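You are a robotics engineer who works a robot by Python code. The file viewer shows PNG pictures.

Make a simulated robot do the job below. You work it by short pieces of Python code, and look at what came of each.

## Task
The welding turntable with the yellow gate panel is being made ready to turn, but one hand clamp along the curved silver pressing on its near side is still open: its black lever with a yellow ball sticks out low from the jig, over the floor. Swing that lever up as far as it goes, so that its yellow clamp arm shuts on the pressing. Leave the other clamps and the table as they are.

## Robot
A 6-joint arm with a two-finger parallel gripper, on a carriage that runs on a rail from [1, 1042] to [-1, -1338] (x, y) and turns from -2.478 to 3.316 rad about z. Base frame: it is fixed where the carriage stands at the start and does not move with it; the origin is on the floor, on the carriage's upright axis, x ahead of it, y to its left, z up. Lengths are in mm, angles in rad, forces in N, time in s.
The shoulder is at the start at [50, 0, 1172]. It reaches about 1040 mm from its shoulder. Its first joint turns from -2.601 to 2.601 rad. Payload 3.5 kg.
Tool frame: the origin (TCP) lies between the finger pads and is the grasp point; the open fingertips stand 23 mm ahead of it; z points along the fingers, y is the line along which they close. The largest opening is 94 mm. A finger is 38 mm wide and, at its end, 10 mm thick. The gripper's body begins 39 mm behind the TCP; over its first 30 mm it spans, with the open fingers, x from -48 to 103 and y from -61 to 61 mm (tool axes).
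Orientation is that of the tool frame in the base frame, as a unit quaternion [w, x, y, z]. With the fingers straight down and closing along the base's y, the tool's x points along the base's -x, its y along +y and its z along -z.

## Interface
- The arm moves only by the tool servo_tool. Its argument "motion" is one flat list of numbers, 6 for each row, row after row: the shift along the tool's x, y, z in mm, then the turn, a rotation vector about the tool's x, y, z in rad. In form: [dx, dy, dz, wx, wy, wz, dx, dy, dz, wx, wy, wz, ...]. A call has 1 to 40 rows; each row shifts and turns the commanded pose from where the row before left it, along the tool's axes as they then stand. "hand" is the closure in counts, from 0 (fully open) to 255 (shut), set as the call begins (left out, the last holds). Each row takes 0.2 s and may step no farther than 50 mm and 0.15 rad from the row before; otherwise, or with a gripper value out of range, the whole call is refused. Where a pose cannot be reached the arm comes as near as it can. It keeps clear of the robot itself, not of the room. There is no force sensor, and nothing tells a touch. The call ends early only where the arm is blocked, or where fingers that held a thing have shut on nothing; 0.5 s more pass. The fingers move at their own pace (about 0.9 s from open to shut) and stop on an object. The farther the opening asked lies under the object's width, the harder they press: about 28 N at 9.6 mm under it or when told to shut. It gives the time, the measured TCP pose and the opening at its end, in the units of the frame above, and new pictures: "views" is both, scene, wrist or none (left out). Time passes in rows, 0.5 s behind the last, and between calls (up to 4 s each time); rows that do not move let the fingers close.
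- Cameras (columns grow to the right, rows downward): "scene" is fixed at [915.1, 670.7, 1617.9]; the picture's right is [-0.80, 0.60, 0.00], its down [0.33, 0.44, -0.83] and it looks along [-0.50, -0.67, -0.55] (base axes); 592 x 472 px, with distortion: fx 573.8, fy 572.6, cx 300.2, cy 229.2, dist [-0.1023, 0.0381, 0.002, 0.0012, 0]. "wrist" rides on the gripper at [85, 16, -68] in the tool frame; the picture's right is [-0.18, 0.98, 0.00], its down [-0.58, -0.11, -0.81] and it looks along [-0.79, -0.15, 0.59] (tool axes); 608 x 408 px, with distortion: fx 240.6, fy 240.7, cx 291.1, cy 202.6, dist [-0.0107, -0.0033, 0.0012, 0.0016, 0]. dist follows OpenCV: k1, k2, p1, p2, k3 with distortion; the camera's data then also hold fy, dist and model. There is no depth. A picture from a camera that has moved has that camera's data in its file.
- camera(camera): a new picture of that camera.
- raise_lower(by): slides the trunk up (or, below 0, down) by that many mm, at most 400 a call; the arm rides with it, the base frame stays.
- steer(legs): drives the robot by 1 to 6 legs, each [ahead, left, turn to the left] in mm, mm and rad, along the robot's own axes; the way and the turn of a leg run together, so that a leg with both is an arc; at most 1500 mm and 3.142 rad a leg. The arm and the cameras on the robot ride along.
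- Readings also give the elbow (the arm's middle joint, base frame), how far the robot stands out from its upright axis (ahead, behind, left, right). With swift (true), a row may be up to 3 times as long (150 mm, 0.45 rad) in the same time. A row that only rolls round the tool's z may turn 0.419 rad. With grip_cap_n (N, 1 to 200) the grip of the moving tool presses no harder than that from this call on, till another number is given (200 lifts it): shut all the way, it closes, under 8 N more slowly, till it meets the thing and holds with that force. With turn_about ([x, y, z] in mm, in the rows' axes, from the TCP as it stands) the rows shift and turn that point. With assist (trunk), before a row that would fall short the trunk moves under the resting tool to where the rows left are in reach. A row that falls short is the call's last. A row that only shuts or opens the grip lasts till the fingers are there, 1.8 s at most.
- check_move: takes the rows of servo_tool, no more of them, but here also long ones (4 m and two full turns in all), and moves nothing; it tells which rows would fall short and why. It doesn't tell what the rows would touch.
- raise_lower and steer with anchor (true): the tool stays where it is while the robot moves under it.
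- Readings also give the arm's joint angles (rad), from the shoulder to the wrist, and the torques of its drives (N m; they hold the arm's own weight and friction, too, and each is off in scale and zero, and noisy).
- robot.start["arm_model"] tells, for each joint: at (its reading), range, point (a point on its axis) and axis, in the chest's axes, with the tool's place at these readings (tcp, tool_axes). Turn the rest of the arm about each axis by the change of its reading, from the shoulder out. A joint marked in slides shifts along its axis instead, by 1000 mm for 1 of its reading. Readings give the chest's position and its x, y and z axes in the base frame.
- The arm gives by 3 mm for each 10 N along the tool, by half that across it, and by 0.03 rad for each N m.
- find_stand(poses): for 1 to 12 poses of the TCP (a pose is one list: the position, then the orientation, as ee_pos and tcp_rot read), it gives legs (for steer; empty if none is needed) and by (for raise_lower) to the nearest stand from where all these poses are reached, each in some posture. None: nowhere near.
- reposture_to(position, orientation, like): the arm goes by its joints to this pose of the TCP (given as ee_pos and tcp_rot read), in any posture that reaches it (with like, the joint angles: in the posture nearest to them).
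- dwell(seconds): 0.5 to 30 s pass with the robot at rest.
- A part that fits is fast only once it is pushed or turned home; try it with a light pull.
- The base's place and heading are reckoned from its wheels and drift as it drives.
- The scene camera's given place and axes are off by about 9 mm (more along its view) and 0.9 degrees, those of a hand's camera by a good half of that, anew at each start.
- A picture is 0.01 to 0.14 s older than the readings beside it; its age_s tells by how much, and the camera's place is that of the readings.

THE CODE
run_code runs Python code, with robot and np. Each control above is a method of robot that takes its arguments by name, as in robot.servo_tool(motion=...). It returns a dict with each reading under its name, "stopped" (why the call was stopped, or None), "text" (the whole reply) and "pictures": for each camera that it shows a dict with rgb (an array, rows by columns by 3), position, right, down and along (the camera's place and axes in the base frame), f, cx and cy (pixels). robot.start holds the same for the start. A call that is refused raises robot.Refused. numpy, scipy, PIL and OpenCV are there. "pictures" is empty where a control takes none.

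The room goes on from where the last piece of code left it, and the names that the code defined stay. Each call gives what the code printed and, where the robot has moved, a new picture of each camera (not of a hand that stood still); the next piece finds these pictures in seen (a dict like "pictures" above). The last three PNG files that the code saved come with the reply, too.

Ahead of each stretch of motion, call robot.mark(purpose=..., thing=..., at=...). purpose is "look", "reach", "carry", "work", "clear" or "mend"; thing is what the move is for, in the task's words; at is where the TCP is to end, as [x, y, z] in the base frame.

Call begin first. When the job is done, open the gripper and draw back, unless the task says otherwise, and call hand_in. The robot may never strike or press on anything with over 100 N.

Request:
begin()

```text
The code runs in /workdir/runs/start0.
clock: 0.0
ee_pos: [441.7, 388.5, 999.4]
tcp_rot: [0.0, 0.001, 1.0, 0.0]
grip_width: 94.0
joint angles: [-0.782, 0.0, 0.075, 0.075, 0.0, -1.569, 0.784]
joint torques: [0.17, -0.05, 0.03, -0.33, 0.04, 0.0, 0.0]
elbow: [368.4, 317.1, 1171.5]
trunk travel left (down, up): [-697.0, 273.0]
robot x, y, heading: [2.2, -1.1, -0.0]
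stands out: [493.0, 287.0, 1252.0, 1548.0]
chest position: [0.1, 0.2, 1172.9]
chest axes: [[1.0, 0.0, 0.0], [0.0, 1.0, 0.0], [0.0, 0.0, 1.0]]
at 0 s; pictures: scene, wrist
```

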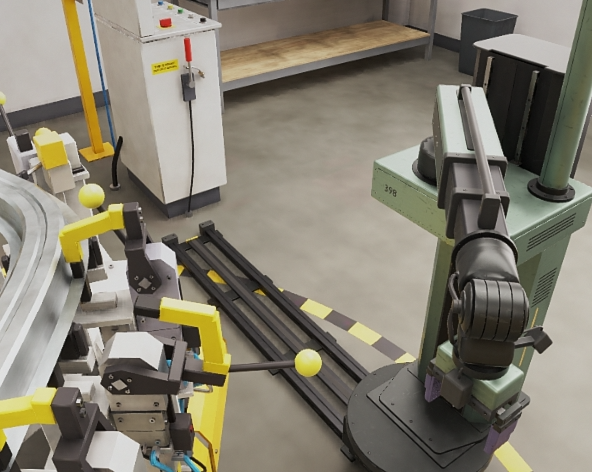

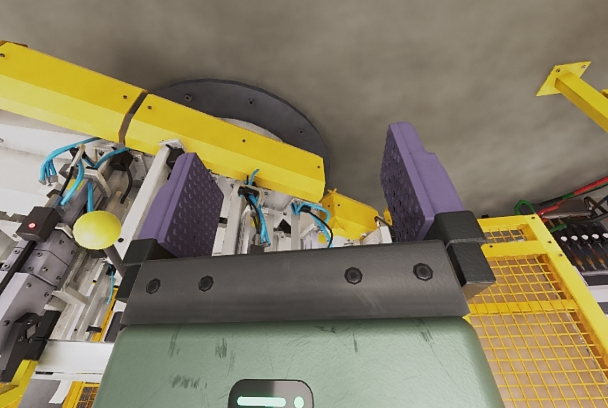

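```python
import cv2, json
from PIL import Image
s=robot.start
print({k:v for k,v in s.items() if k not in('pictures','text')})
for k,p in s['pictures'].items():
    print(k,{a:b for a,b in p.items() if a!='rgb'})
sc=s['pictures']['scene']; wr=s['pictures']['wrist']
Image.fromarray(sc['rgb']).crop((0,150,350,472)).resize((1400,1288),Image.LANCZOS).save('a.png')
Image.fromarray(wr['rgb']).crop((0,100,304,408)).resize((1216,1232),Image.LANCZOS).save('b.png')
```

```text
{'stopped': None, 'clock': 0.0, 'ee_pos': [441.7, 388.5, 999.4], 'tcp_rot': [0.0, 0.001, 1.0, 0.0], 'grip_width': 94.0, 'joint angles': [-0.782, 0.0, 0.075, 0.075, 0.0, -1.569, 0.784], 'joint torques': [0.17, -0.05, 0.03, -0.33, 0.04, 0.0, 0.0], 'elbow': [368.4, 317.1, 1171.5], 'trunk travel left (down, up)': [-697.0, 273.0], 'robot x, y, heading': [2.2, -1.1, -0.0], 'stands out': [493.0, 287.0, 1252.0, 1548.0], 'chest position': [0.1, 0.2, 1172.9], 'chest axes': [[1.0, 0.0, 0.0], [0.0, 1.0, 0.0], [0.0, 0.0, 1.0]], 'arm_model': {'at': [-0.78243, 0.0, 0.0754, 0.0754, -0.0007, -1.56888, 0.78313], 'range': [[-2.56563, 2.56563], [0.0, 0.0], [0.0, 0.24435], [0.0, 0.24435], [-2.86234, 2.86234], [-2.00713, 2.00713], [-3.00197, 3.00197]], 'point': [[50.0, 0.0, -110.0], [50.0, 0.0, 0.0], [302.1, 250.6, 0.0], [369.8, 317.9, 0.0], [369.8, 317.9, 0.0], [440.7, 388.4, 0.0], [440.8, 388.5, -65.0]], 'axis': [[0.0, 0.0, -1.0], [0.0, 0.0, 0.0], [0.7092, 0.705, 0.0], [0.7092, 0.705, 0.0], [0.7092, 0.705, 0.0], [0.705, -0.7092, 0.0008], [0.0019, 0.0008, -1.0]], 'slides': [False, False, True, True, False, False, False], 'tcp': [441.0, 388.6, -172.0], 'tool_axes': [[-1.0, 0.0006, -0.0019], [0.0006, 1.0, 0.0008], [0.0019, 0.0008, -1.0]]}}
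scene {'position': array([ 915.1,  670.7, 1617.9]), 'right': array([-0.7988,  0.6016,  0.    ]), 'down': array([ 0.3331,  0.4422, -0.8328]), 'along': array([-0.501 , -0.6652, -0.5536]), 'f': 573.8, 'cx': 300.2, 'cy': 229.2, 'fy': 572.6, 'dist': array([-0.1023,  0.0381,  0.002 ,  0.0012,  0.    ]), 'model': 'radial', 'age_s': 0.049}
wrist {'position': array([ 356.4,  404.4, 1068. ]), 'right': array([1.856e-01, 9.826e-01, 6.000e-04]), 'down': array([ 0.5795, -0.1099,  0.8075]), 'along': array([ 0.7936, -0.1495, -0.5898]), 'f': 240.6, 'cx': 291.1, 'cy': 202.6, 'fy': 240.7, 'dist': array([-0.0107, -0.0033,  0.0012,  0.0016,  0.    ]), 'model': 'radial', 'age_s': 0.026}
at 0 s; pictures: a.png, b.png
```

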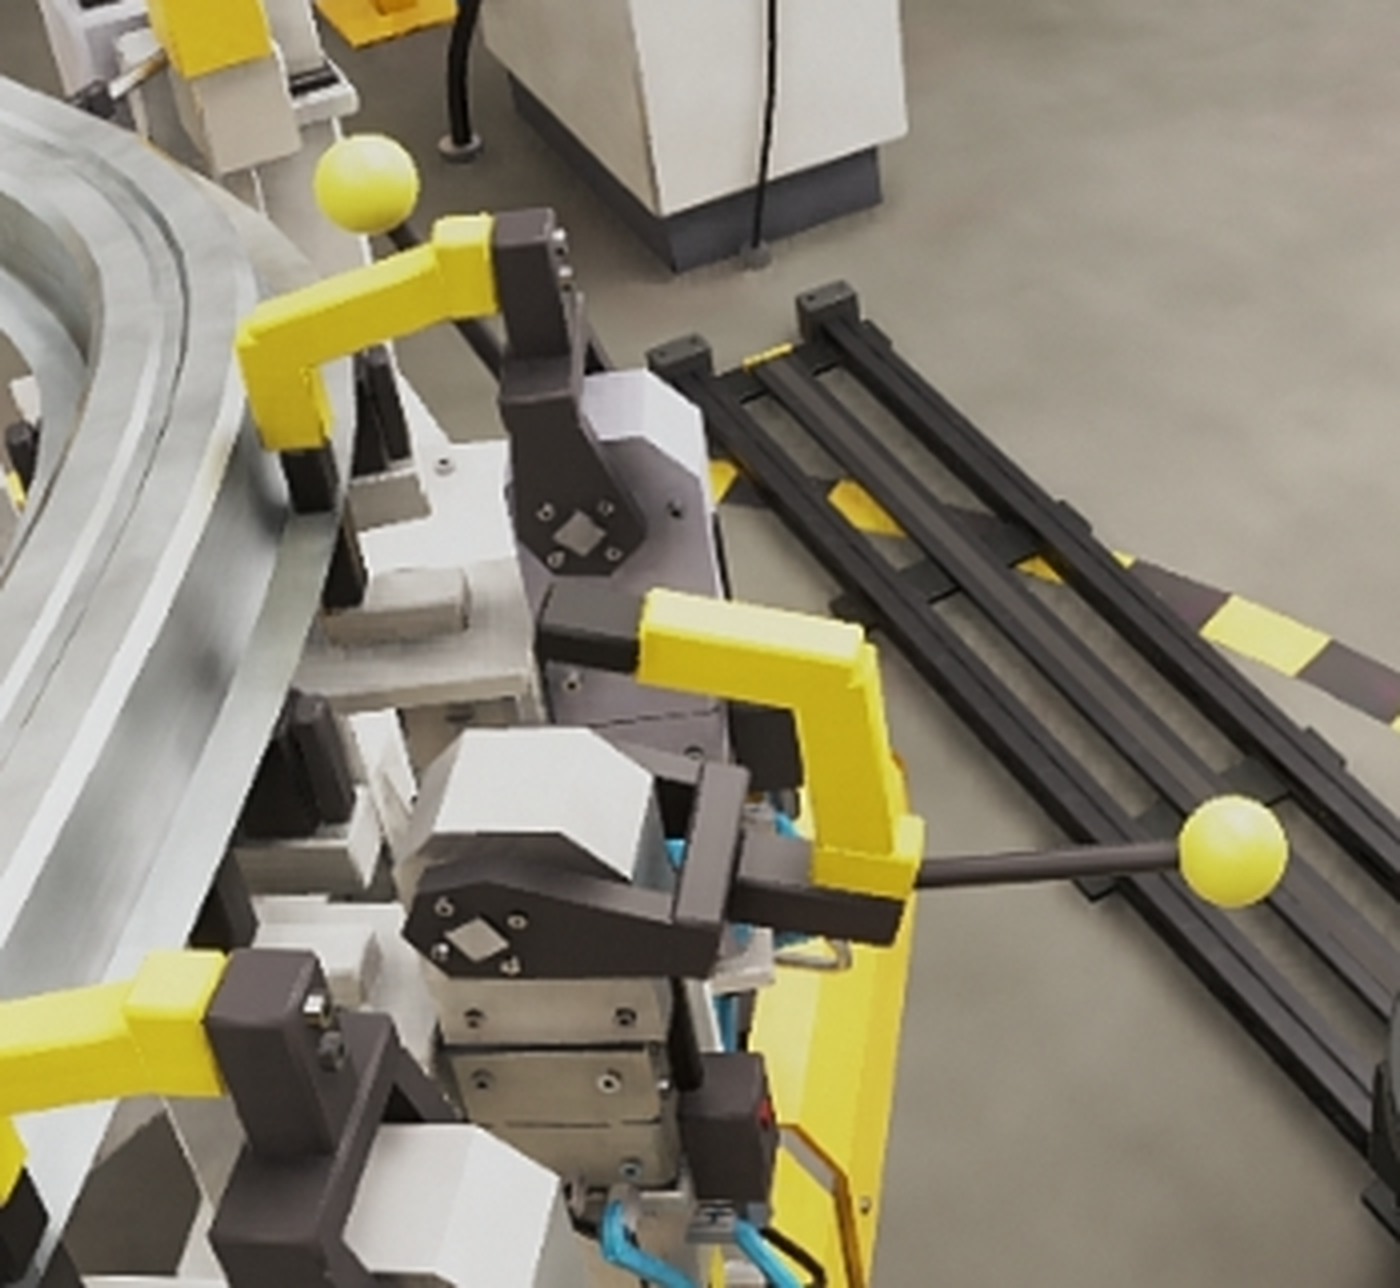

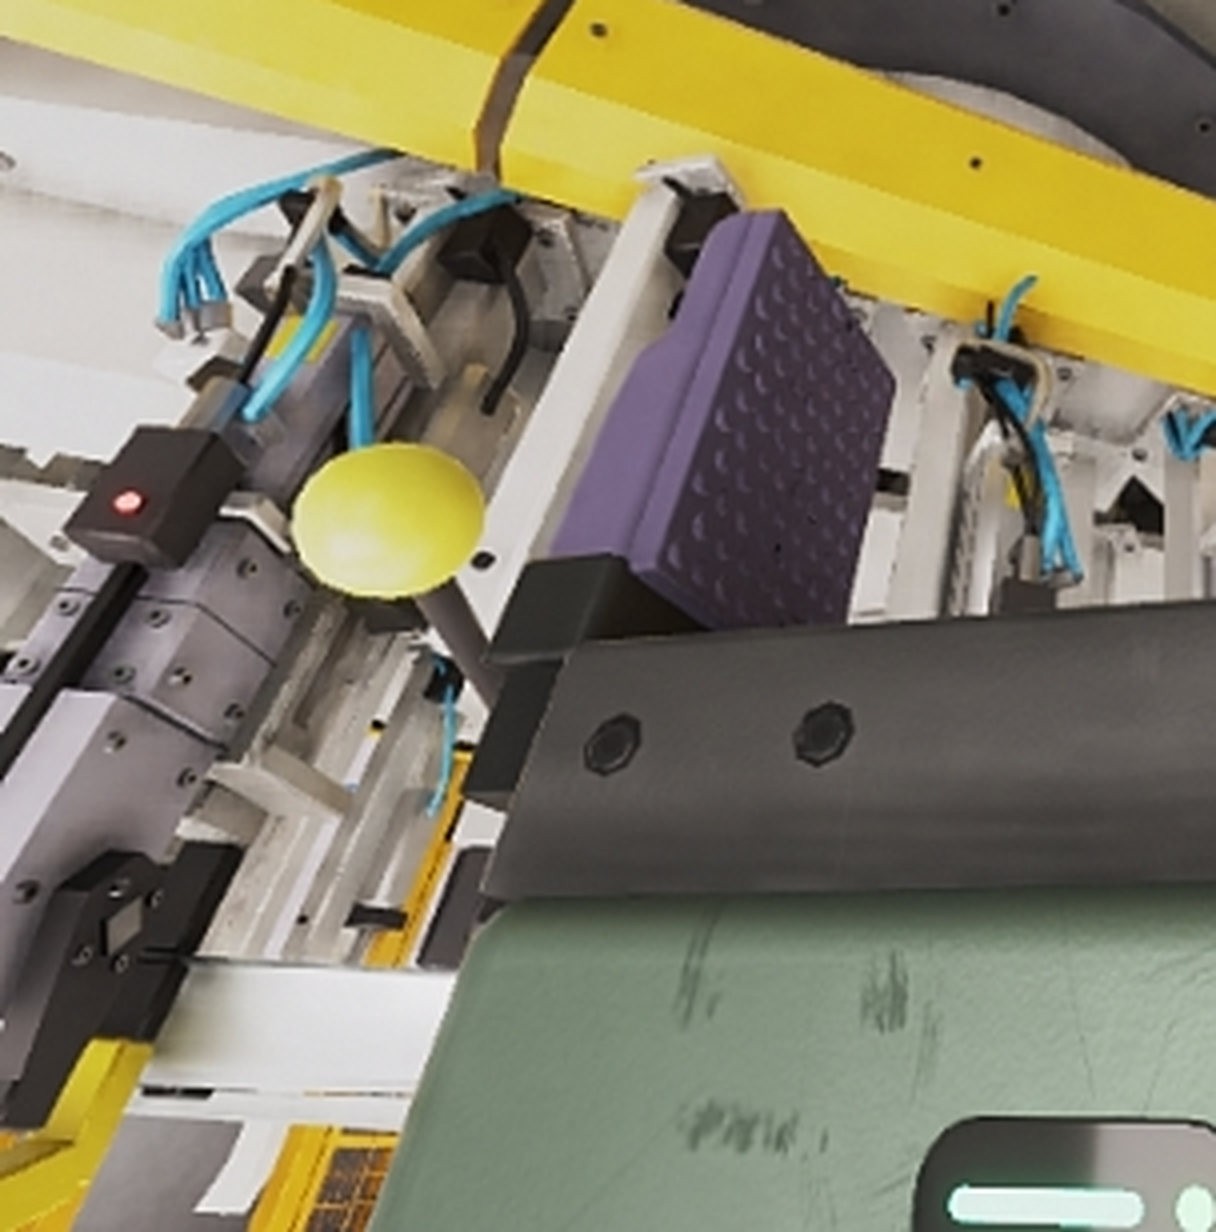

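```python
from scipy.spatial.transform import Rotation as R
from scipy.optimize import least_squares
np.set_printoptions(precision=3,suppress=True)
def Kof(p): return np.array([[p['f'],0,p['cx']],[0,p.get('fy',p['f']),p['cy']],[0,0,1]])
def ray(p,uv):
    n=cv2.undistortPoints(np.array([[uv]],float),Kof(p),np.array(p['dist']))[0,0]
    d=n[0]*np.array(p['right'])+n[1]*np.array(p['down'])+np.array(p['along'])
    return np.array(p['position']),d/np.linalg.norm(d)
def proj(p,X):
    X=np.atleast_2d(X).astype(float)-np.array(p['position'])
    M=np.array([p['right'],p['down'],p['along']])
    return cv2.projectPoints((X@M.T).reshape(-1,1,3),np.zeros(3),np.zeros(3),Kof(p),np.array(p['dist']))[0][:,0]
def tri(rays):
    A=0;b=0
    for o,d in rays:
        P=np.eye(3)-np.outer(d,d);A=A+P;b=b+P@o
    X=np.linalg.solve(A,b)
    return X,[np.linalg.norm(np.cross(X-o,d)) for o,d in rays]
def ballfit(p,uv,r,show=False):
    rgb=p['rgb'].astype(float)
    y=(np.minimum(rgb[...,0],rgb[...,1])-rgb[...,2])
    m=((y>45)&(rgb[...,1]>110)).astype(np.uint8)
    yy,xx=np.mgrid[:m.shape[0],:m.shape[1]]
    m[(xx-uv[0])**2+(yy-uv[1])**2>r*r]=0
    cs,_=cv2.findContours(m,cv2.RETR_EXTERNAL,cv2.CHAIN_APPROX_NONE)
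    c=max(cs,key=cv2.contourArea); c=cv2.convexHull(c)[:,0].astype(float)
    c+= (c-c.mean(0))/np.linalg.norm(c-c.mean(0),axis=1)[:,None]*0.15
    D=np.array([ray(p,q)[1] for q in c])
    n=np.linalg.lstsq(D,np.ones(len(D)),rcond=None)[0]
    ang=np.arccos(1/np.linalg.norm(n)); n/=np.linalg.norm(n)
    return np.array(p['position']),n,ang
b1=ballfit(sc,(308,362.5),17); b2=ballfit(wr,(97,230),27); b3=ballfit(sc,(91.5,196),15)
B,e=tri([b1[:2],b2[:2]]);print(B,e)
for b in (b1,b2): print(np.linalg.norm(B-b[0]),np.linalg.norm(B-b[0])*np.sin(b[2]))
print(b3[2],b1[2], b3[0]+b3[1]*20/np.sin(b3[2]), b1[0]+b1[1]*20/np.sin(b1[2]),b2[0]+b2[1]*20/np.sin(b2[2]))
# lever direction: planes
def plane(p,a,b):
    n=np.cross(ray(p,a)[1],ray(p,b)[1]);return n/np.linalg.norm(n)
n1=plane(sc,(920/4-.5,150+873/4-.5),(1180/4-.5,150+856/4-.5))
n2=np.cross(b2[1],ray(wr,(490/4-.5,100+675/4-.5))[1]);n2/=np.linalg.norm(n2)
d=np.cross(n1,n2);d/=np.linalg.norm(d);print(d)
Image.fromarray(sc['rgb']).crop((60,280,260,440)).resize((1400,1120),Image.BICUBIC).save('a.png')
Image.fromarray(sc['rgb']).crop((0,80,200,330)).resize((1000,1250),Image.BICUBIC).save('b.png')
Image.fromarray(sc['rgb']).resize((1480,1180),Image.BICUBIC).save('c.png')
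```

```text
[526.725 174.128 947.454] [np.float64(0.33170810725105504), np.float64(0.33170810725104827)]
920.280683844246 21.351547617970063
310.7527194894042 19.44702579475921
0.020869368982790036 0.02320320747680564 [ 713.142 -149.568 1165.211] [551.425 205.756 989.681] [531.442 167.365 944.259]
[ 0.12  -0.766 -0.631]
at 0 s; pictures: a.png, b.png, c.png
```

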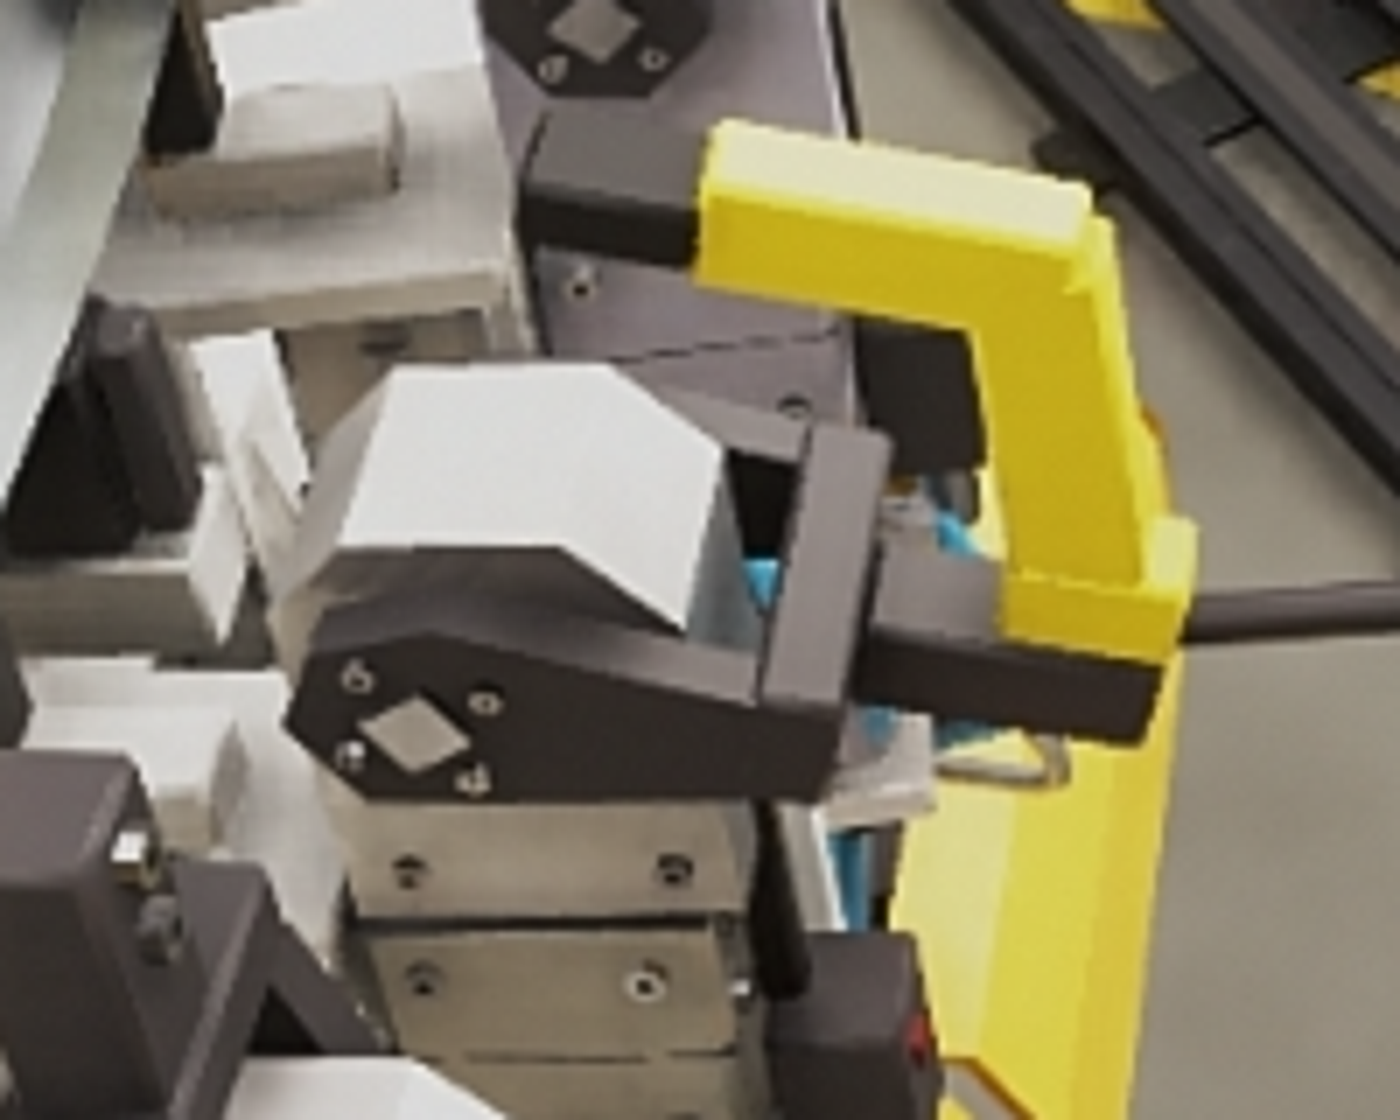

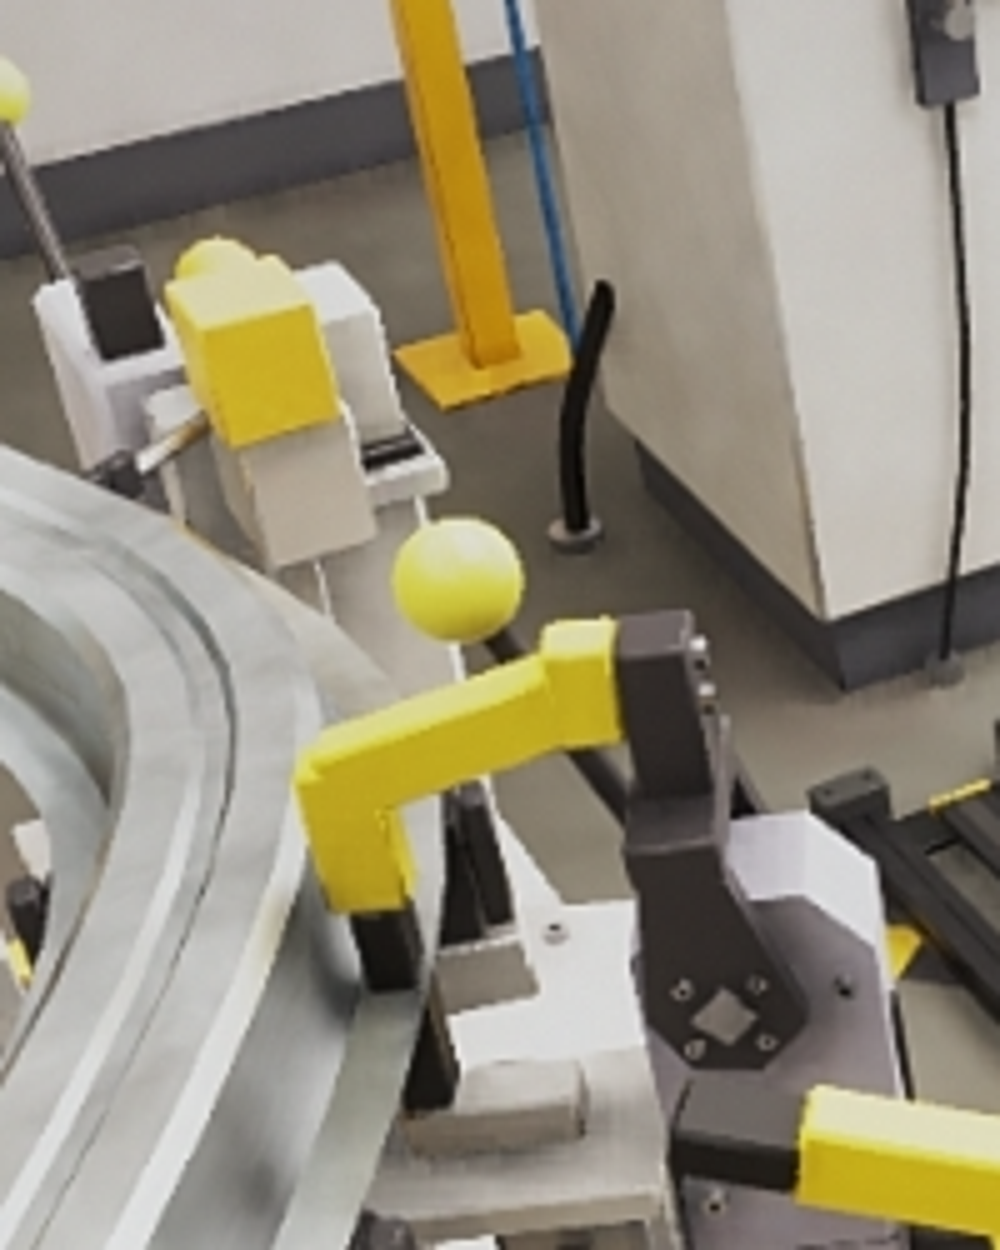

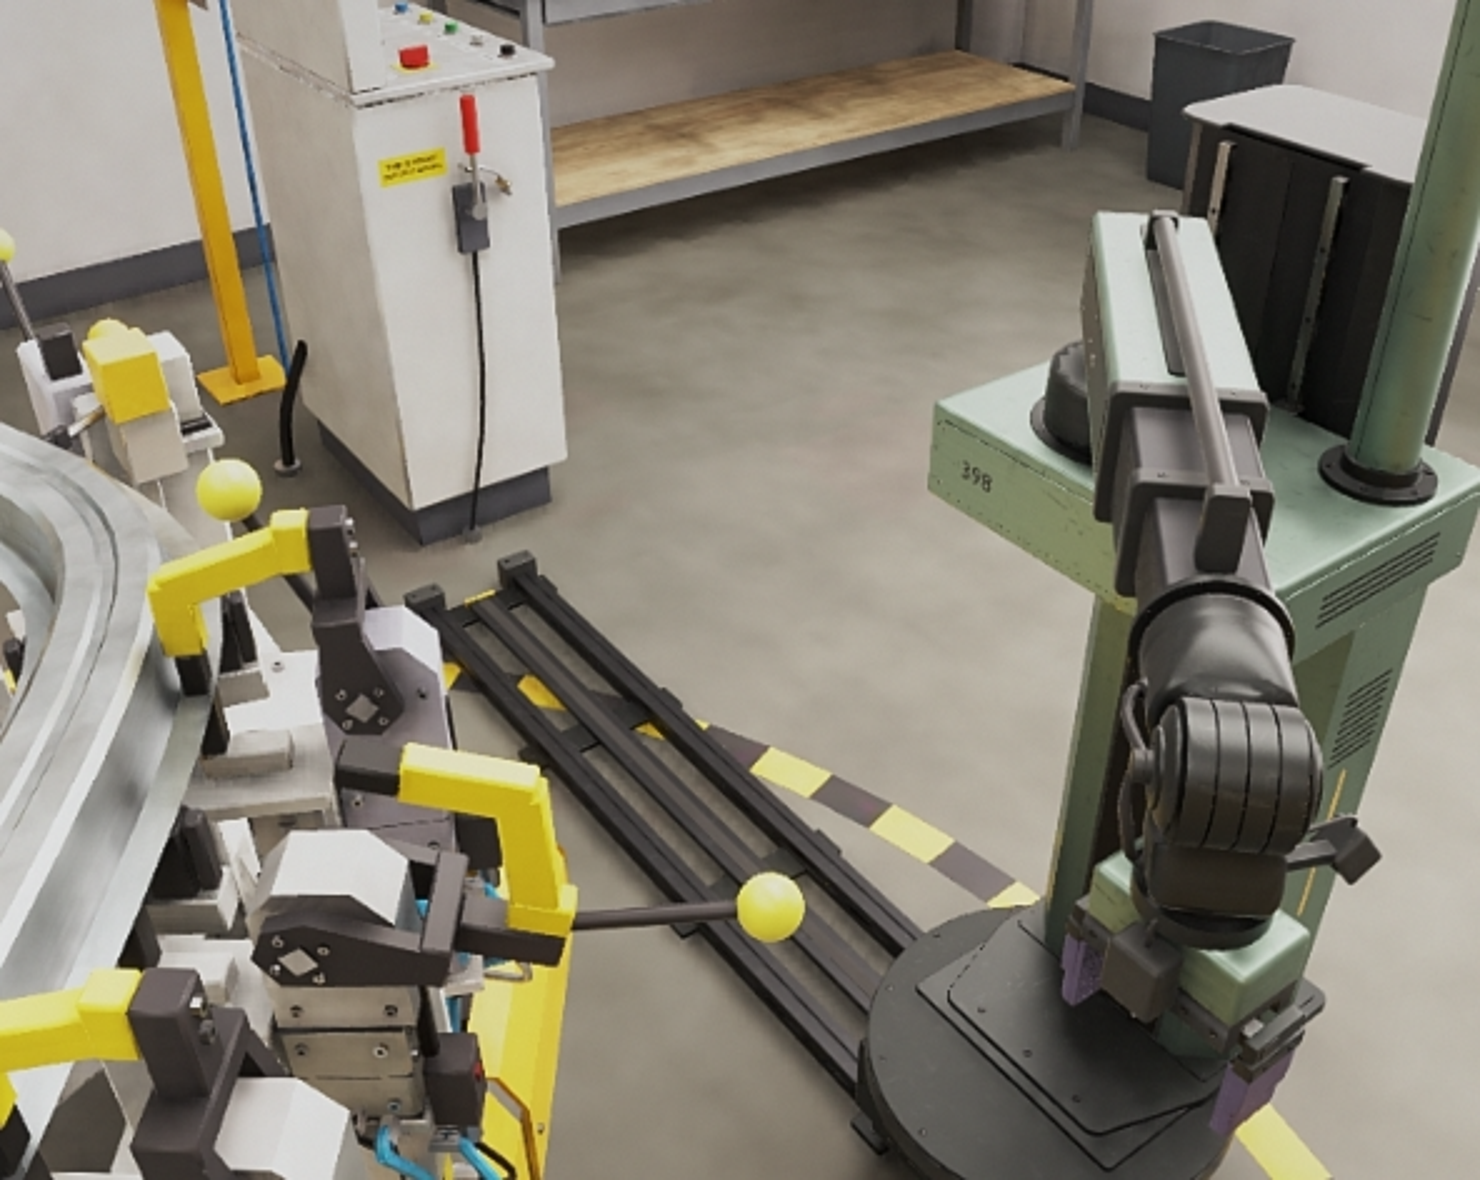

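```python
def onz(p,uv,z):
    o,d=ray(p,uv);return o+d*(z-o[2])/d[2]
A=lambda u,v:(60+u/7-.5,280+v/7-.5)
Bb=lambda u,v:(u/5-.5,80+v/5-.5)
W=lambda u,v:(u/4-.5,100+v/4-.5)
A0=lambda u,v:(u/4-.5,150+v/4-.5)
print('nb pivot',tri([ray(sc,Bb(724,1018)),ray(wr,W(122,927))]))
print('nb screw',tri([ray(sc,Bb(845,987)),ray(wr,W(25,890))]))
for a in [A(580,285),A(795,406)]:
  for w in [W(115,742),W(188,777),W(180,677),W(232,711),W(124,673)]:
    print(a,w,tri([ray(sc,a),ray(wr,w)]))
for z in (1040,1060,1080):
    P=np.array([onz(sc,A(*q),z) for q in [(392,368),(612,365),(560,546),(340,546)]])
    print(P); 
    for i,j in [(0,1),(3,2),(0,3),(1,2)]:
        v=P[j]-P[i];print(np.linalg.norm(v),np.degrees(np.arctan2(v[1],v[0])))
```

```text
nb pivot (array([ 681.122,  -71.081, 1017.624]), [np.float64(4.586870157916555), np.float64(4.586870157916901)])
nb screw (array([ 639.653,  -66.881, 1012.764]), [np.float64(5.4234402365990535), np.float64(5.423440236599247)])
(142.35714285714286, 320.2142857142857) (28.25, 285.0) (array([ 679.783, -105.724,  933.949]), [np.float64(14.546288433172249), np.float64(14.54628843317211)])
(142.35714285714286, 320.2142857142857) (46.5, 293.75) (array([690.593, -78.721, 950.495]), [np.float64(7.573498874686212), np.float64(7.573498874686135)])
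(142.35714285714286, 320.2142857142857) (44.5, 268.75) (array([ 682.696, -113.512,  911.059]), [np.float64(0.6495669564959013), np.float64(0.6495669564958217)])
(142.35714285714286, 320.2142857142857) (57.5, 277.25) (array([691.223, -89.187, 927.755]), [np.float64(3.755621545553313), np.float64(3.7556215455535247)])
(142.35714285714286, 320.2142857142857) (30.5, 267.75) (array([ 675.798, -127.932,  906.767]), [np.float64(8.16598212787508), np.float64(8.165982127875129)])
(173.07142857142856, 337.5) (28.25, 285.0) (array([648.881, -39.39 , 941.113]), [np.float64(25.67225291286557), np.float64(25.672252912865368)])
(173.07142857142856, 337.5) (46.5, 293.75) (array([659.499, -18.018, 955.184]), [np.float64(19.183286307045158), np.float64(19.18328630704532)])
(173.07142857142856, 337.5) (44.5, 268.75) (array([651.281, -46.733, 920.142]), [np.float64(13.594260785598152), np.float64(13.594260785598038)])
(173.07142857142856, 337.5) (57.5, 277.25) (array([659.758, -27.347, 934.418]), [np.float64(9.363399232548845), np.float64(9.363399232548659)])
(173.07142857142856, 337.5) (30.5, 267.75) (array([644.627, -57.715, 917.008]), [np.float64(20.376462487694518), np.float64(20.376462487694457)])
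[[ 767.873   30.373 1040.   ]
 [ 730.26    56.814 1040.   ]
 [ 760.341   97.982 1040.   ]
 [ 795.864   72.154 1040.   ]]
45.97590039971583 144.89436512277808
43.92015162582466 143.98004494198256
50.290768697563635 56.179680987228174
50.987500446409186 53.845578316768304
[[ 772.968   52.534 1060.   ]
 [ 736.657   78.059 1060.   ]
 [ 765.697  117.803 1060.   ]
 [ 799.99    92.869 1060.   ]]
44.38476351099053 144.89436512277814
42.400160221573984 143.98004494198273
48.55030257202072 56.179680987228025
49.22292178413509 53.8455783167683
[[ 778.063   74.694 1080.   ]
 [ 743.054   99.304 1080.   ]
 [ 771.053  137.624 1080.   ]
 [ 804.117  113.583 1080.   ]]
42.79362662226539 144.8943651227782
40.8801688173232 143.98004494198256
46.80983644647777 56.17968098722818
47.458343121861155 53.84557831676826
at 0 s; pictures: none, as the robot has not moved
```

```python
def hd(p,a,b,z=1040):
    v=onz(p,b,z)-onz(p,a,z);return np.degrees(np.arctan2(v[1],v[0])),np.linalg.norm(v)
print('target',hd(sc,A(808,425),A(757,700)),hd(sc,A(890,438),A(843,708)),hd(sc,A(355,928),A(720,921)),hd(sc,A(722,446),A(683,628)),hd(sc,A(408,871),A(672,870)),hd(sc,A(424,982),A(646,984)))
print('nb',hd(sc,A(620,360),A(840,335)),hd(sc,Bb(810,813),Bb(803,895)),hd(sc,Bb(735,820),Bb(810,813)),hd(sc,Bb(630,851),Bb(720,843)),hd(sc,Bb(875,865),Bb(880,955)))
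print('nb wrist',hd(wr,W(100,695),W(225,745),950),hd(wr,W(185,600),W(275,662),920),hd(wr,W(60,688),W(100,695),950),hd(wr,W(115,742),W(188,777),950))
for m in ([0,0,50,0,0,0],[0,0,200,0,0,0],[0,0,-200,0,0,0]):
    r=robot.check_move(motion=m);print(r['text'])
Image.fromarray(sc['rgb']).crop((100,220,220,370)).resize((1080,1350),Image.BICUBIC).save('a.png')
Image.fromarray(wr['rgb']).crop((0,190,140,408)).resize((840,1308),Image.BICUBIC).save('b.png')
```

```text
target (np.float64(55.521836052687924), np.float64(72.99574748064805)) (np.float64(55.014177532018394), np.float64(71.18723935309194)) (np.float64(145.5390822475407), np.float64(65.42897864730622)) (np.float64(55.28899566704083), np.float64(48.97463139899704)) (np.float64(144.41991970326282), np.float64(48.14226411097553)) (np.float64(143.59584022280862), np.float64(39.49332372474353))
nb (np.float64(153.12349748075437), np.float64(45.33332354912504)) (np.float64(61.698981651217345), np.float64(49.37658701161798)) (np.float64(152.4919224391107), np.float64(26.350132077166734)) (np.float64(151.9643351108676), np.float64(31.190319390181614)) (np.float64(65.16811545157263), np.float64(51.80402557543877))
nb wrist (np.float64(-9.415958300191964), np.float64(56.82647739023396)) (np.float64(-21.190497787289942), np.float64(59.94988454919616)) (np.float64(43.0587493278272), np.float64(11.19751883045503)) (np.float64(-22.64246848523429), np.float64(50.63444128748441))
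would fall short: row 1 (row 1: the arm can't take that pose from this posture; short by 49.0 mm and 0.0 rad; the last pose is in reach with the trunk moved by -50.0 mm; with assist the robot looks for a place from which the rows are in reach)
would fall short: row 1 (row 1: the arm can't take that pose from this posture; short by 199.0 mm and 0.0 rad; the last pose is in reach with the trunk moved by -200.0 mm; with assist the robot looks for a place from which the rows are in reach)
would fall short: row 1 (row 1: the arm can't take that pose from this posture; short by 201.0 mm and 0.0 rad; the last pose is in reach with the trunk moved by 200.0 mm; with assist the robot looks for a place from which the rows are in reach)
at 0 s; pictures: scene, wrist, a.png, b.png
```

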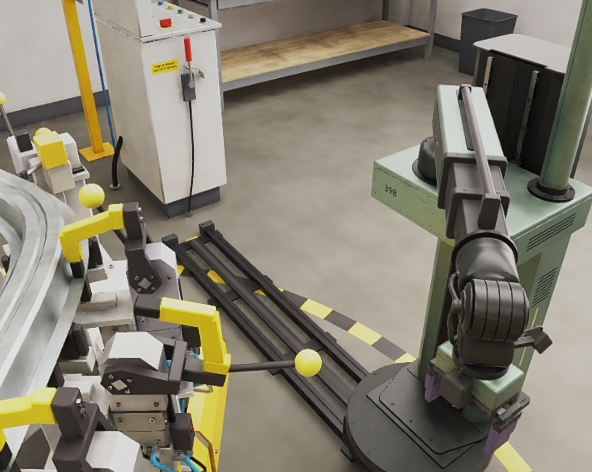

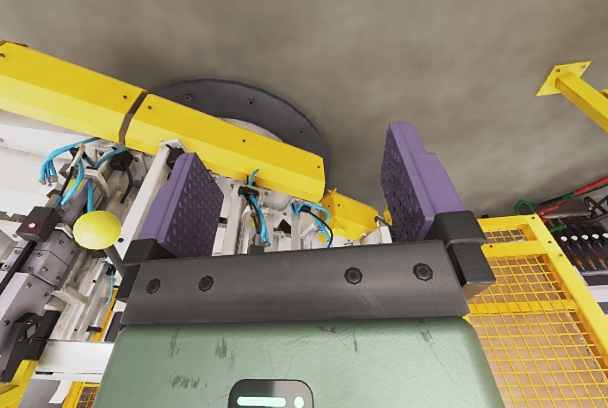

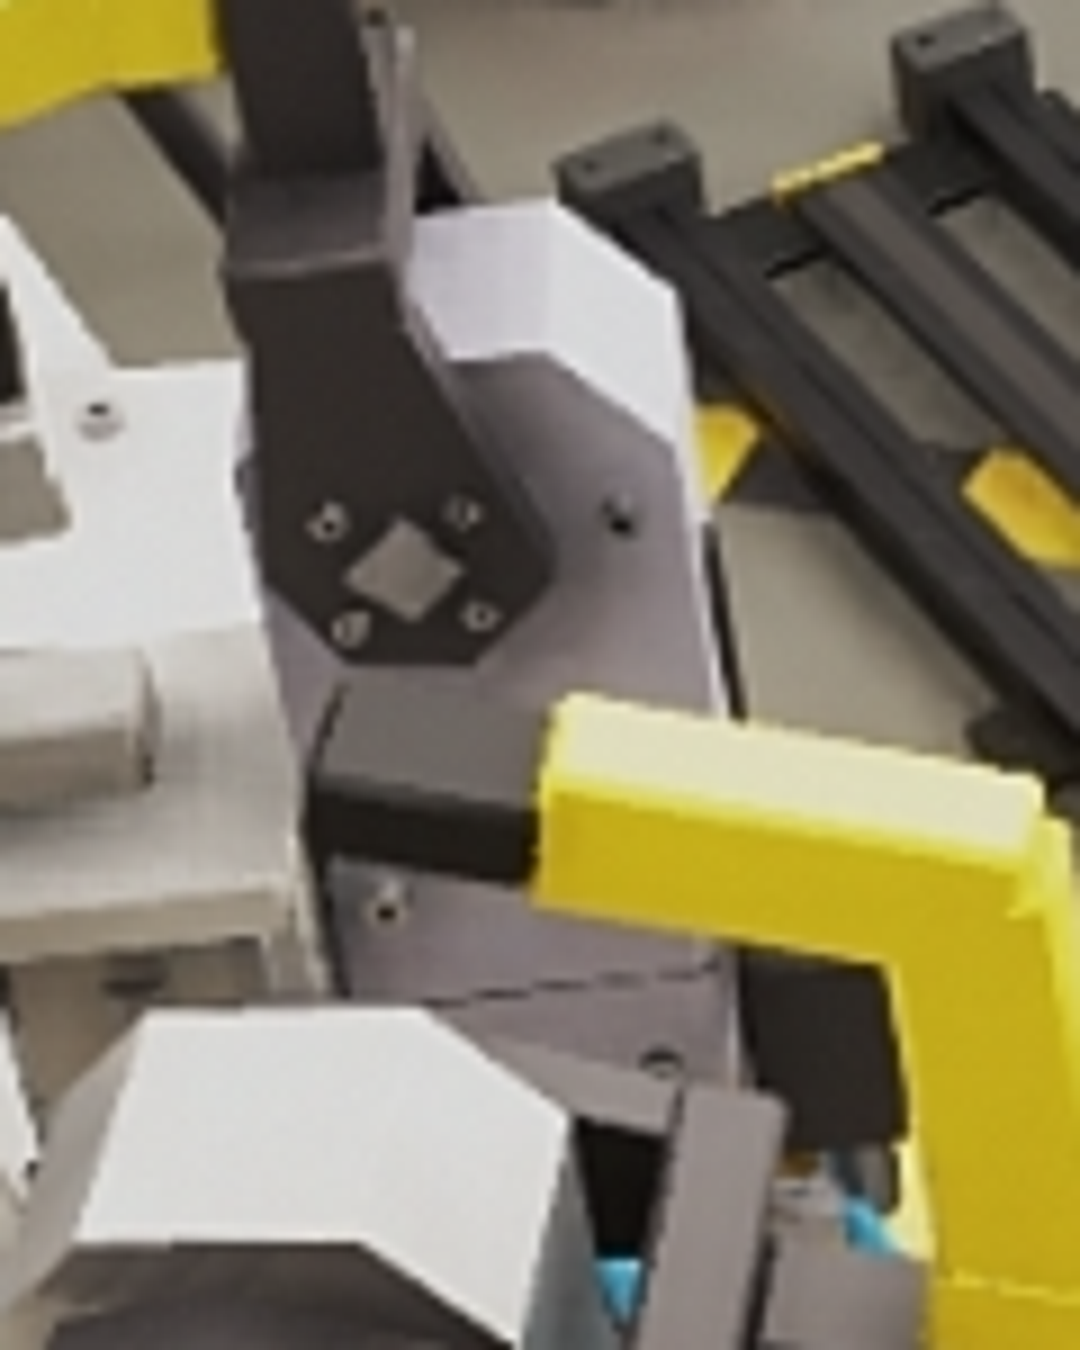

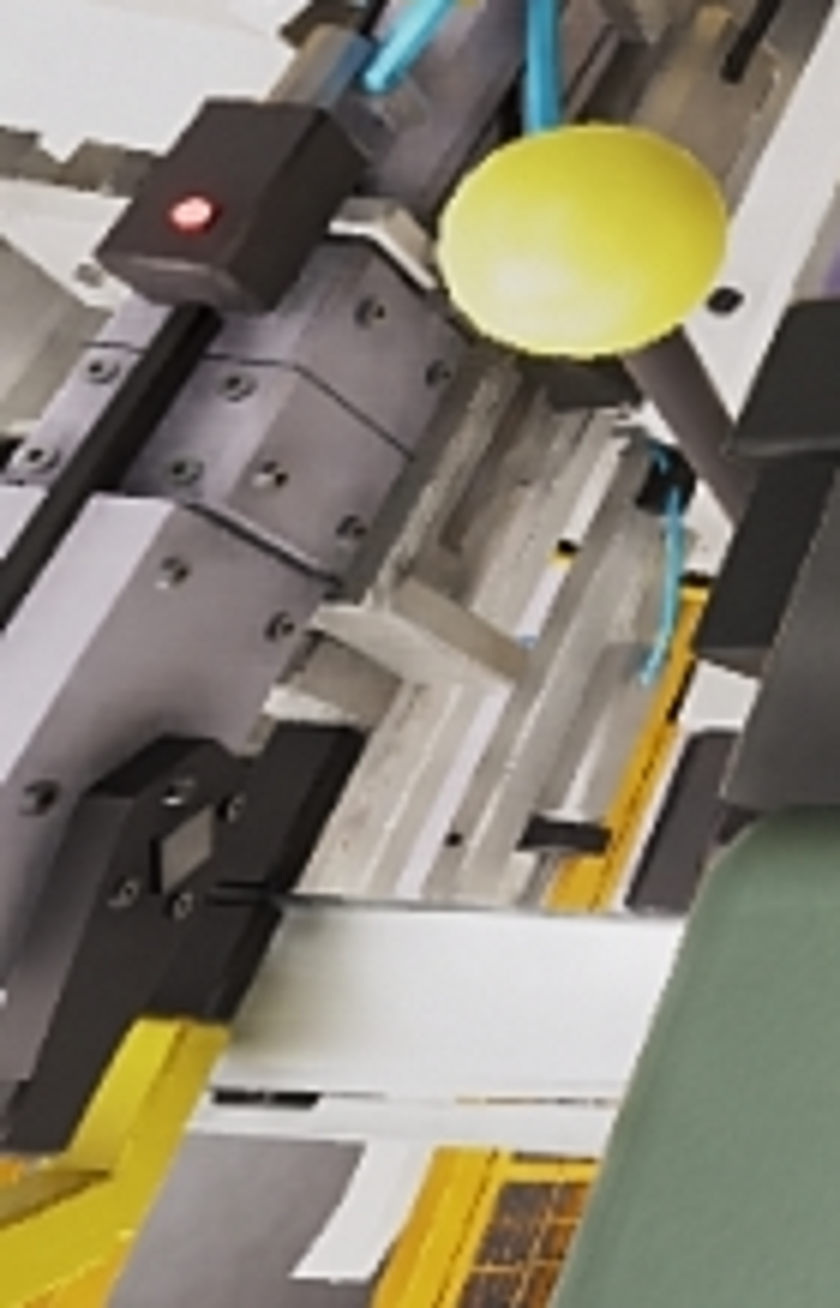

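```python
N9=lambda u,v:(100+u/9-.5,220+v/9-.5)
W6=lambda u,v:(u/6-.5,190+v/6-.5)
obs=[ # clamp, cam, feature, uv
('T','s','sq',A(414,735)),('T','s','s1i',A(408,871)),('T','s','s1o',A(672,870)),('T','s','s2i',A(424,982)),('T','s','s2o',A(646,984)),('T','s','s3o',A0(630,1168)),
('T','s','tn',A(560,546)),('T','s','tf',A(612,365)),('T','s','cn',A(683,628)),('T','s','cf',A(724,444)),('T','s','led',A0(767,1117)),
('N','s','sq',N9(403,571)),('N','s','s2i',N9(385,905)),('N','s','s3o',N9(660,1065)),('N','s','tn',N9(547,352)),('N','s','tf',N9(553,203)),('N','s','cn',N9(675,447)),('N','s','cf',N9(678,290)),('N','s','s0',N9(620,517)),
('N','w','sq',W6(186,850)),('N','w','s1o',W6(173,572)),('N','w','s1i',W6(281,627)),('N','w','s2o',W6(270,476)),('N','w','s2i',W6(350,529)),('N','w','s3o',W6(371,313)),('N','w','s0',W6(40,797)),('N','w','led',W6(191,213)),
]
feats=sorted({o[2] for o in obs}-{'sq'})
def frame(yaw):
    u=np.array([np.cos(yaw),np.sin(yaw),0]);a=np.array([u[1],-u[0],0]);return np.array([u,a,[0,0,1]]).T
def pert(p,e):
    q=dict(p);Rm=R.from_rotvec(e[3:]).as_matrix();q['position']=np.array(p['position'])+e[:3]
    for k in('right','down','along'):q[k]=Rm@np.array(p[k])
    return q
ub1=proj(sc,b1[0]+b1[1]*900)[0];ub2=proj(wr,b2[0]+b2[1]*300)[0];ub3=proj(sc,b3[0]+b3[1]*900)[0]
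def unpack(x):
    F={'sq':np.zeros(3)};F.update({f:x[23+3*i:26+3*i] for i,f in enumerate(feats)})
    return {'T':x[:4],'N':x[4:8]},{'s':pert(sc,x[8:14]),'w':pert(wr,x[14:20])},x[20:23],F
def res(x):
    C,cams,Bq,F=unpack(x);r=[]
    for c,k,f,uv in obs:
        r+=list((proj(cams[k],C[c][:3]+frame(C[c][3])@F[f])[0]-uv)/0.5)
    r+=list((proj(cams['s'],Bq)[0]-ub1)/.4)+list((proj(cams['w'],Bq)[0]-ub2)/.4)
    r+=list(x[8:11]/6)+list(x[11:14]/.01)+list(x[14:17]/3)+list(x[17:20]/.006)
    for f in('s1i','s1o','s2i','s2o','s3o','s0','cn'): r.append((F[f][1]-F['tn'][1])/1.5)
    for f,g in(('tn','tf'),('cn','cf')): r+=[(F[f][0]-F[g][0])/.3,(F[f][2]-F[g][2])/.3]
    r.append((F['tf'][1]-F['cf'][1])/.3)
    r.append((F['led'][1]-(F['tf'][1]+F['tn'][1])/2)/3)
    for f,g in(('s1i','s1o'),('s2i','s2o')): r.append((F[f][2]-F[g][2])/.3)
    return np.array(r)
x0=np.r_[780,100,1017,np.radians(145),681,-71,1017,np.radians(153),np.zeros(12),B,np.tile([20,-15,-30],len(feats))]
sol=least_squares(res,x0,x_scale='jac');C,cams,Bq,F=unpack(sol.x)
print(sol.cost,C,np.degrees([C['T'][3],C['N'][3]]),Bq,sol.x[8:20]);print(F)
print(res(sol.x)[:2*len(obs)].reshape(-1,2).T)
loc=lambda c,X:frame(C[c][3]).T@(X-C[c][:3])
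bl=loc('T',Bq);print('ball local',bl)
def onplane(c,cam,uv,aoff):
    o,d=ray(cam,uv);o=loc(c,o);d=frame(C[c][3]).T@d;return o+d*(aoff-o[1])/d[1]
for ao in (bl[1],-85,-95):
  print(ao)
  print(' T ball',onplane('T',cams['s'],ub1,ao),'T rod',onplane('T',cams['s'],A0(920,873),ao),onplane('T',cams['w'],W6(735,490),ao))
  print(' N ball',onplane('N',cams['s'],ub3,ao),'N rod',onplane('N',cams['s'],N9(220,185),ao))
mid=(F['tf'][1]+F['tn'][1])/2
print('N arm top',onplane('N',cams['s'],Bb(655,630),mid),onplane('N',cams['s'],Bb(310,765),mid))
print('T arm',onplane('T',cams['s'],A(1170,560),mid),onplane('T',cams['s'],A(1085,220),mid),onplane('T',cams['s'],A(535,150),mid))
for m in ([0,0,5,0,0,0],[0,0,10,0,0,0],[0,0,20,0,0,0]):
    r=robot.check_move(motion=m);print(r['text'])
```

```text
9.40868753754922 {'T': array([ 816.465,  100.084, 1020.726,    2.542]), 'N': array([ 697.398,  -92.469, 1013.908,    2.693])} [145.631 154.295] [539.12  154.449 938.955] [ 3.543 -5.066 -1.462 -0.002 -0.003  0.021 -0.886  1.266  0.365 -0.005
  0.    -0.004]
{'sq': array([0., 0., 0.]), 'cf': array([ 51.555, -65.314,  11.864]), 'cn': array([ 51.569, -15.213,  11.831]), 'led': array([  76.286,  -40.249, -149.723]), 's0': array([ 39.081, -15.607,  -5.217]), 's1i': array([-16.897, -16.684, -61.717]), 's1o': array([ 37.988, -16.676, -61.717]), 's2i': array([-19.161, -14.428, -93.532]), 's2o': array([ 27.965, -14.087, -93.534]), 's3o': array([  27.894,  -14.125, -145.724]), 'tf': array([ 31.34 , -65.292,  35.123]), 'tn': array([ 31.319, -15.359,  35.164])}
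[[-0.053  0.008  0.076 -0.007 -0.019  0.328 -0.148 -0.668 -0.077  0.534
   0.078  0.277 -0.112 -0.683  0.435  0.606 -0.128 -0.518 -0.059  0.352
  -0.077 -0.227  0.247  0.089 -0.624 -0.239  0.176]
 [-0.527  0.748  0.596 -0.245 -0.752 -0.041 -0.078 -0.439  0.509  0.415
  -0.212  0.157 -0.28   0.436  0.525  0.057 -0.914 -0.083  0.614 -0.064
   0.414  0.468 -0.42  -0.423 -0.095  0.244 -0.03 ]]
ball local [ 259.616 -111.693  -81.772]
-111.69298550302865
 T ball [ 259.635 -111.693  -82.138] T rod [ 135.219 -111.693  -90.624] [  89.614 -111.693  -91.725]
 N ball [ -79.447 -111.693  113.73 ] N rod [ -39.699 -111.693   16.626]
-85
 T ball [258.598 -85.    -53.697] T rod [139.403 -85.    -61.827] [208.875 -85.    -55.856]
 N ball [-73.187 -85.    128.378] N rod [-34.63  -85.     34.184]
-95
 T ball [258.986 -95.    -64.352] T rod [137.835 -95.    -72.616] [164.196 -95.    -69.294]
 N ball [-75.532 -95.    122.891] N rod [-36.529 -95.     27.606]
N arm top [ -4.678 -40.326 128.741] [-122.875  -40.326   90.642]
T arm [143.681 -40.326   3.121] [134.88  -40.326  93.885] [ 34.551 -40.326 112.875]
would fall short: row 1 (row 1: the arm can't take that pose from this posture; short by 5.0 mm and 0.0 rad; no clear posture reaches the last pose from here; with assist the robot looks for a place from which the rows are in reach)
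would fall short: row 1 (row 1: the arm can't take that pose from this posture; short by 10.0 mm and 0.0 rad; no clear posture reaches the last pose from here; with assist the robot looks for a place from which the rows are in reach)
would fall short: row 1 (row 1: the arm can't take that pose from this posture; short by 20.0 mm and 0.0 rad; no clear posture reaches the last pose from here; with assist the robot looks for a place from which the rows are in reach)
at 0 s; pictures: scene, wrist
```

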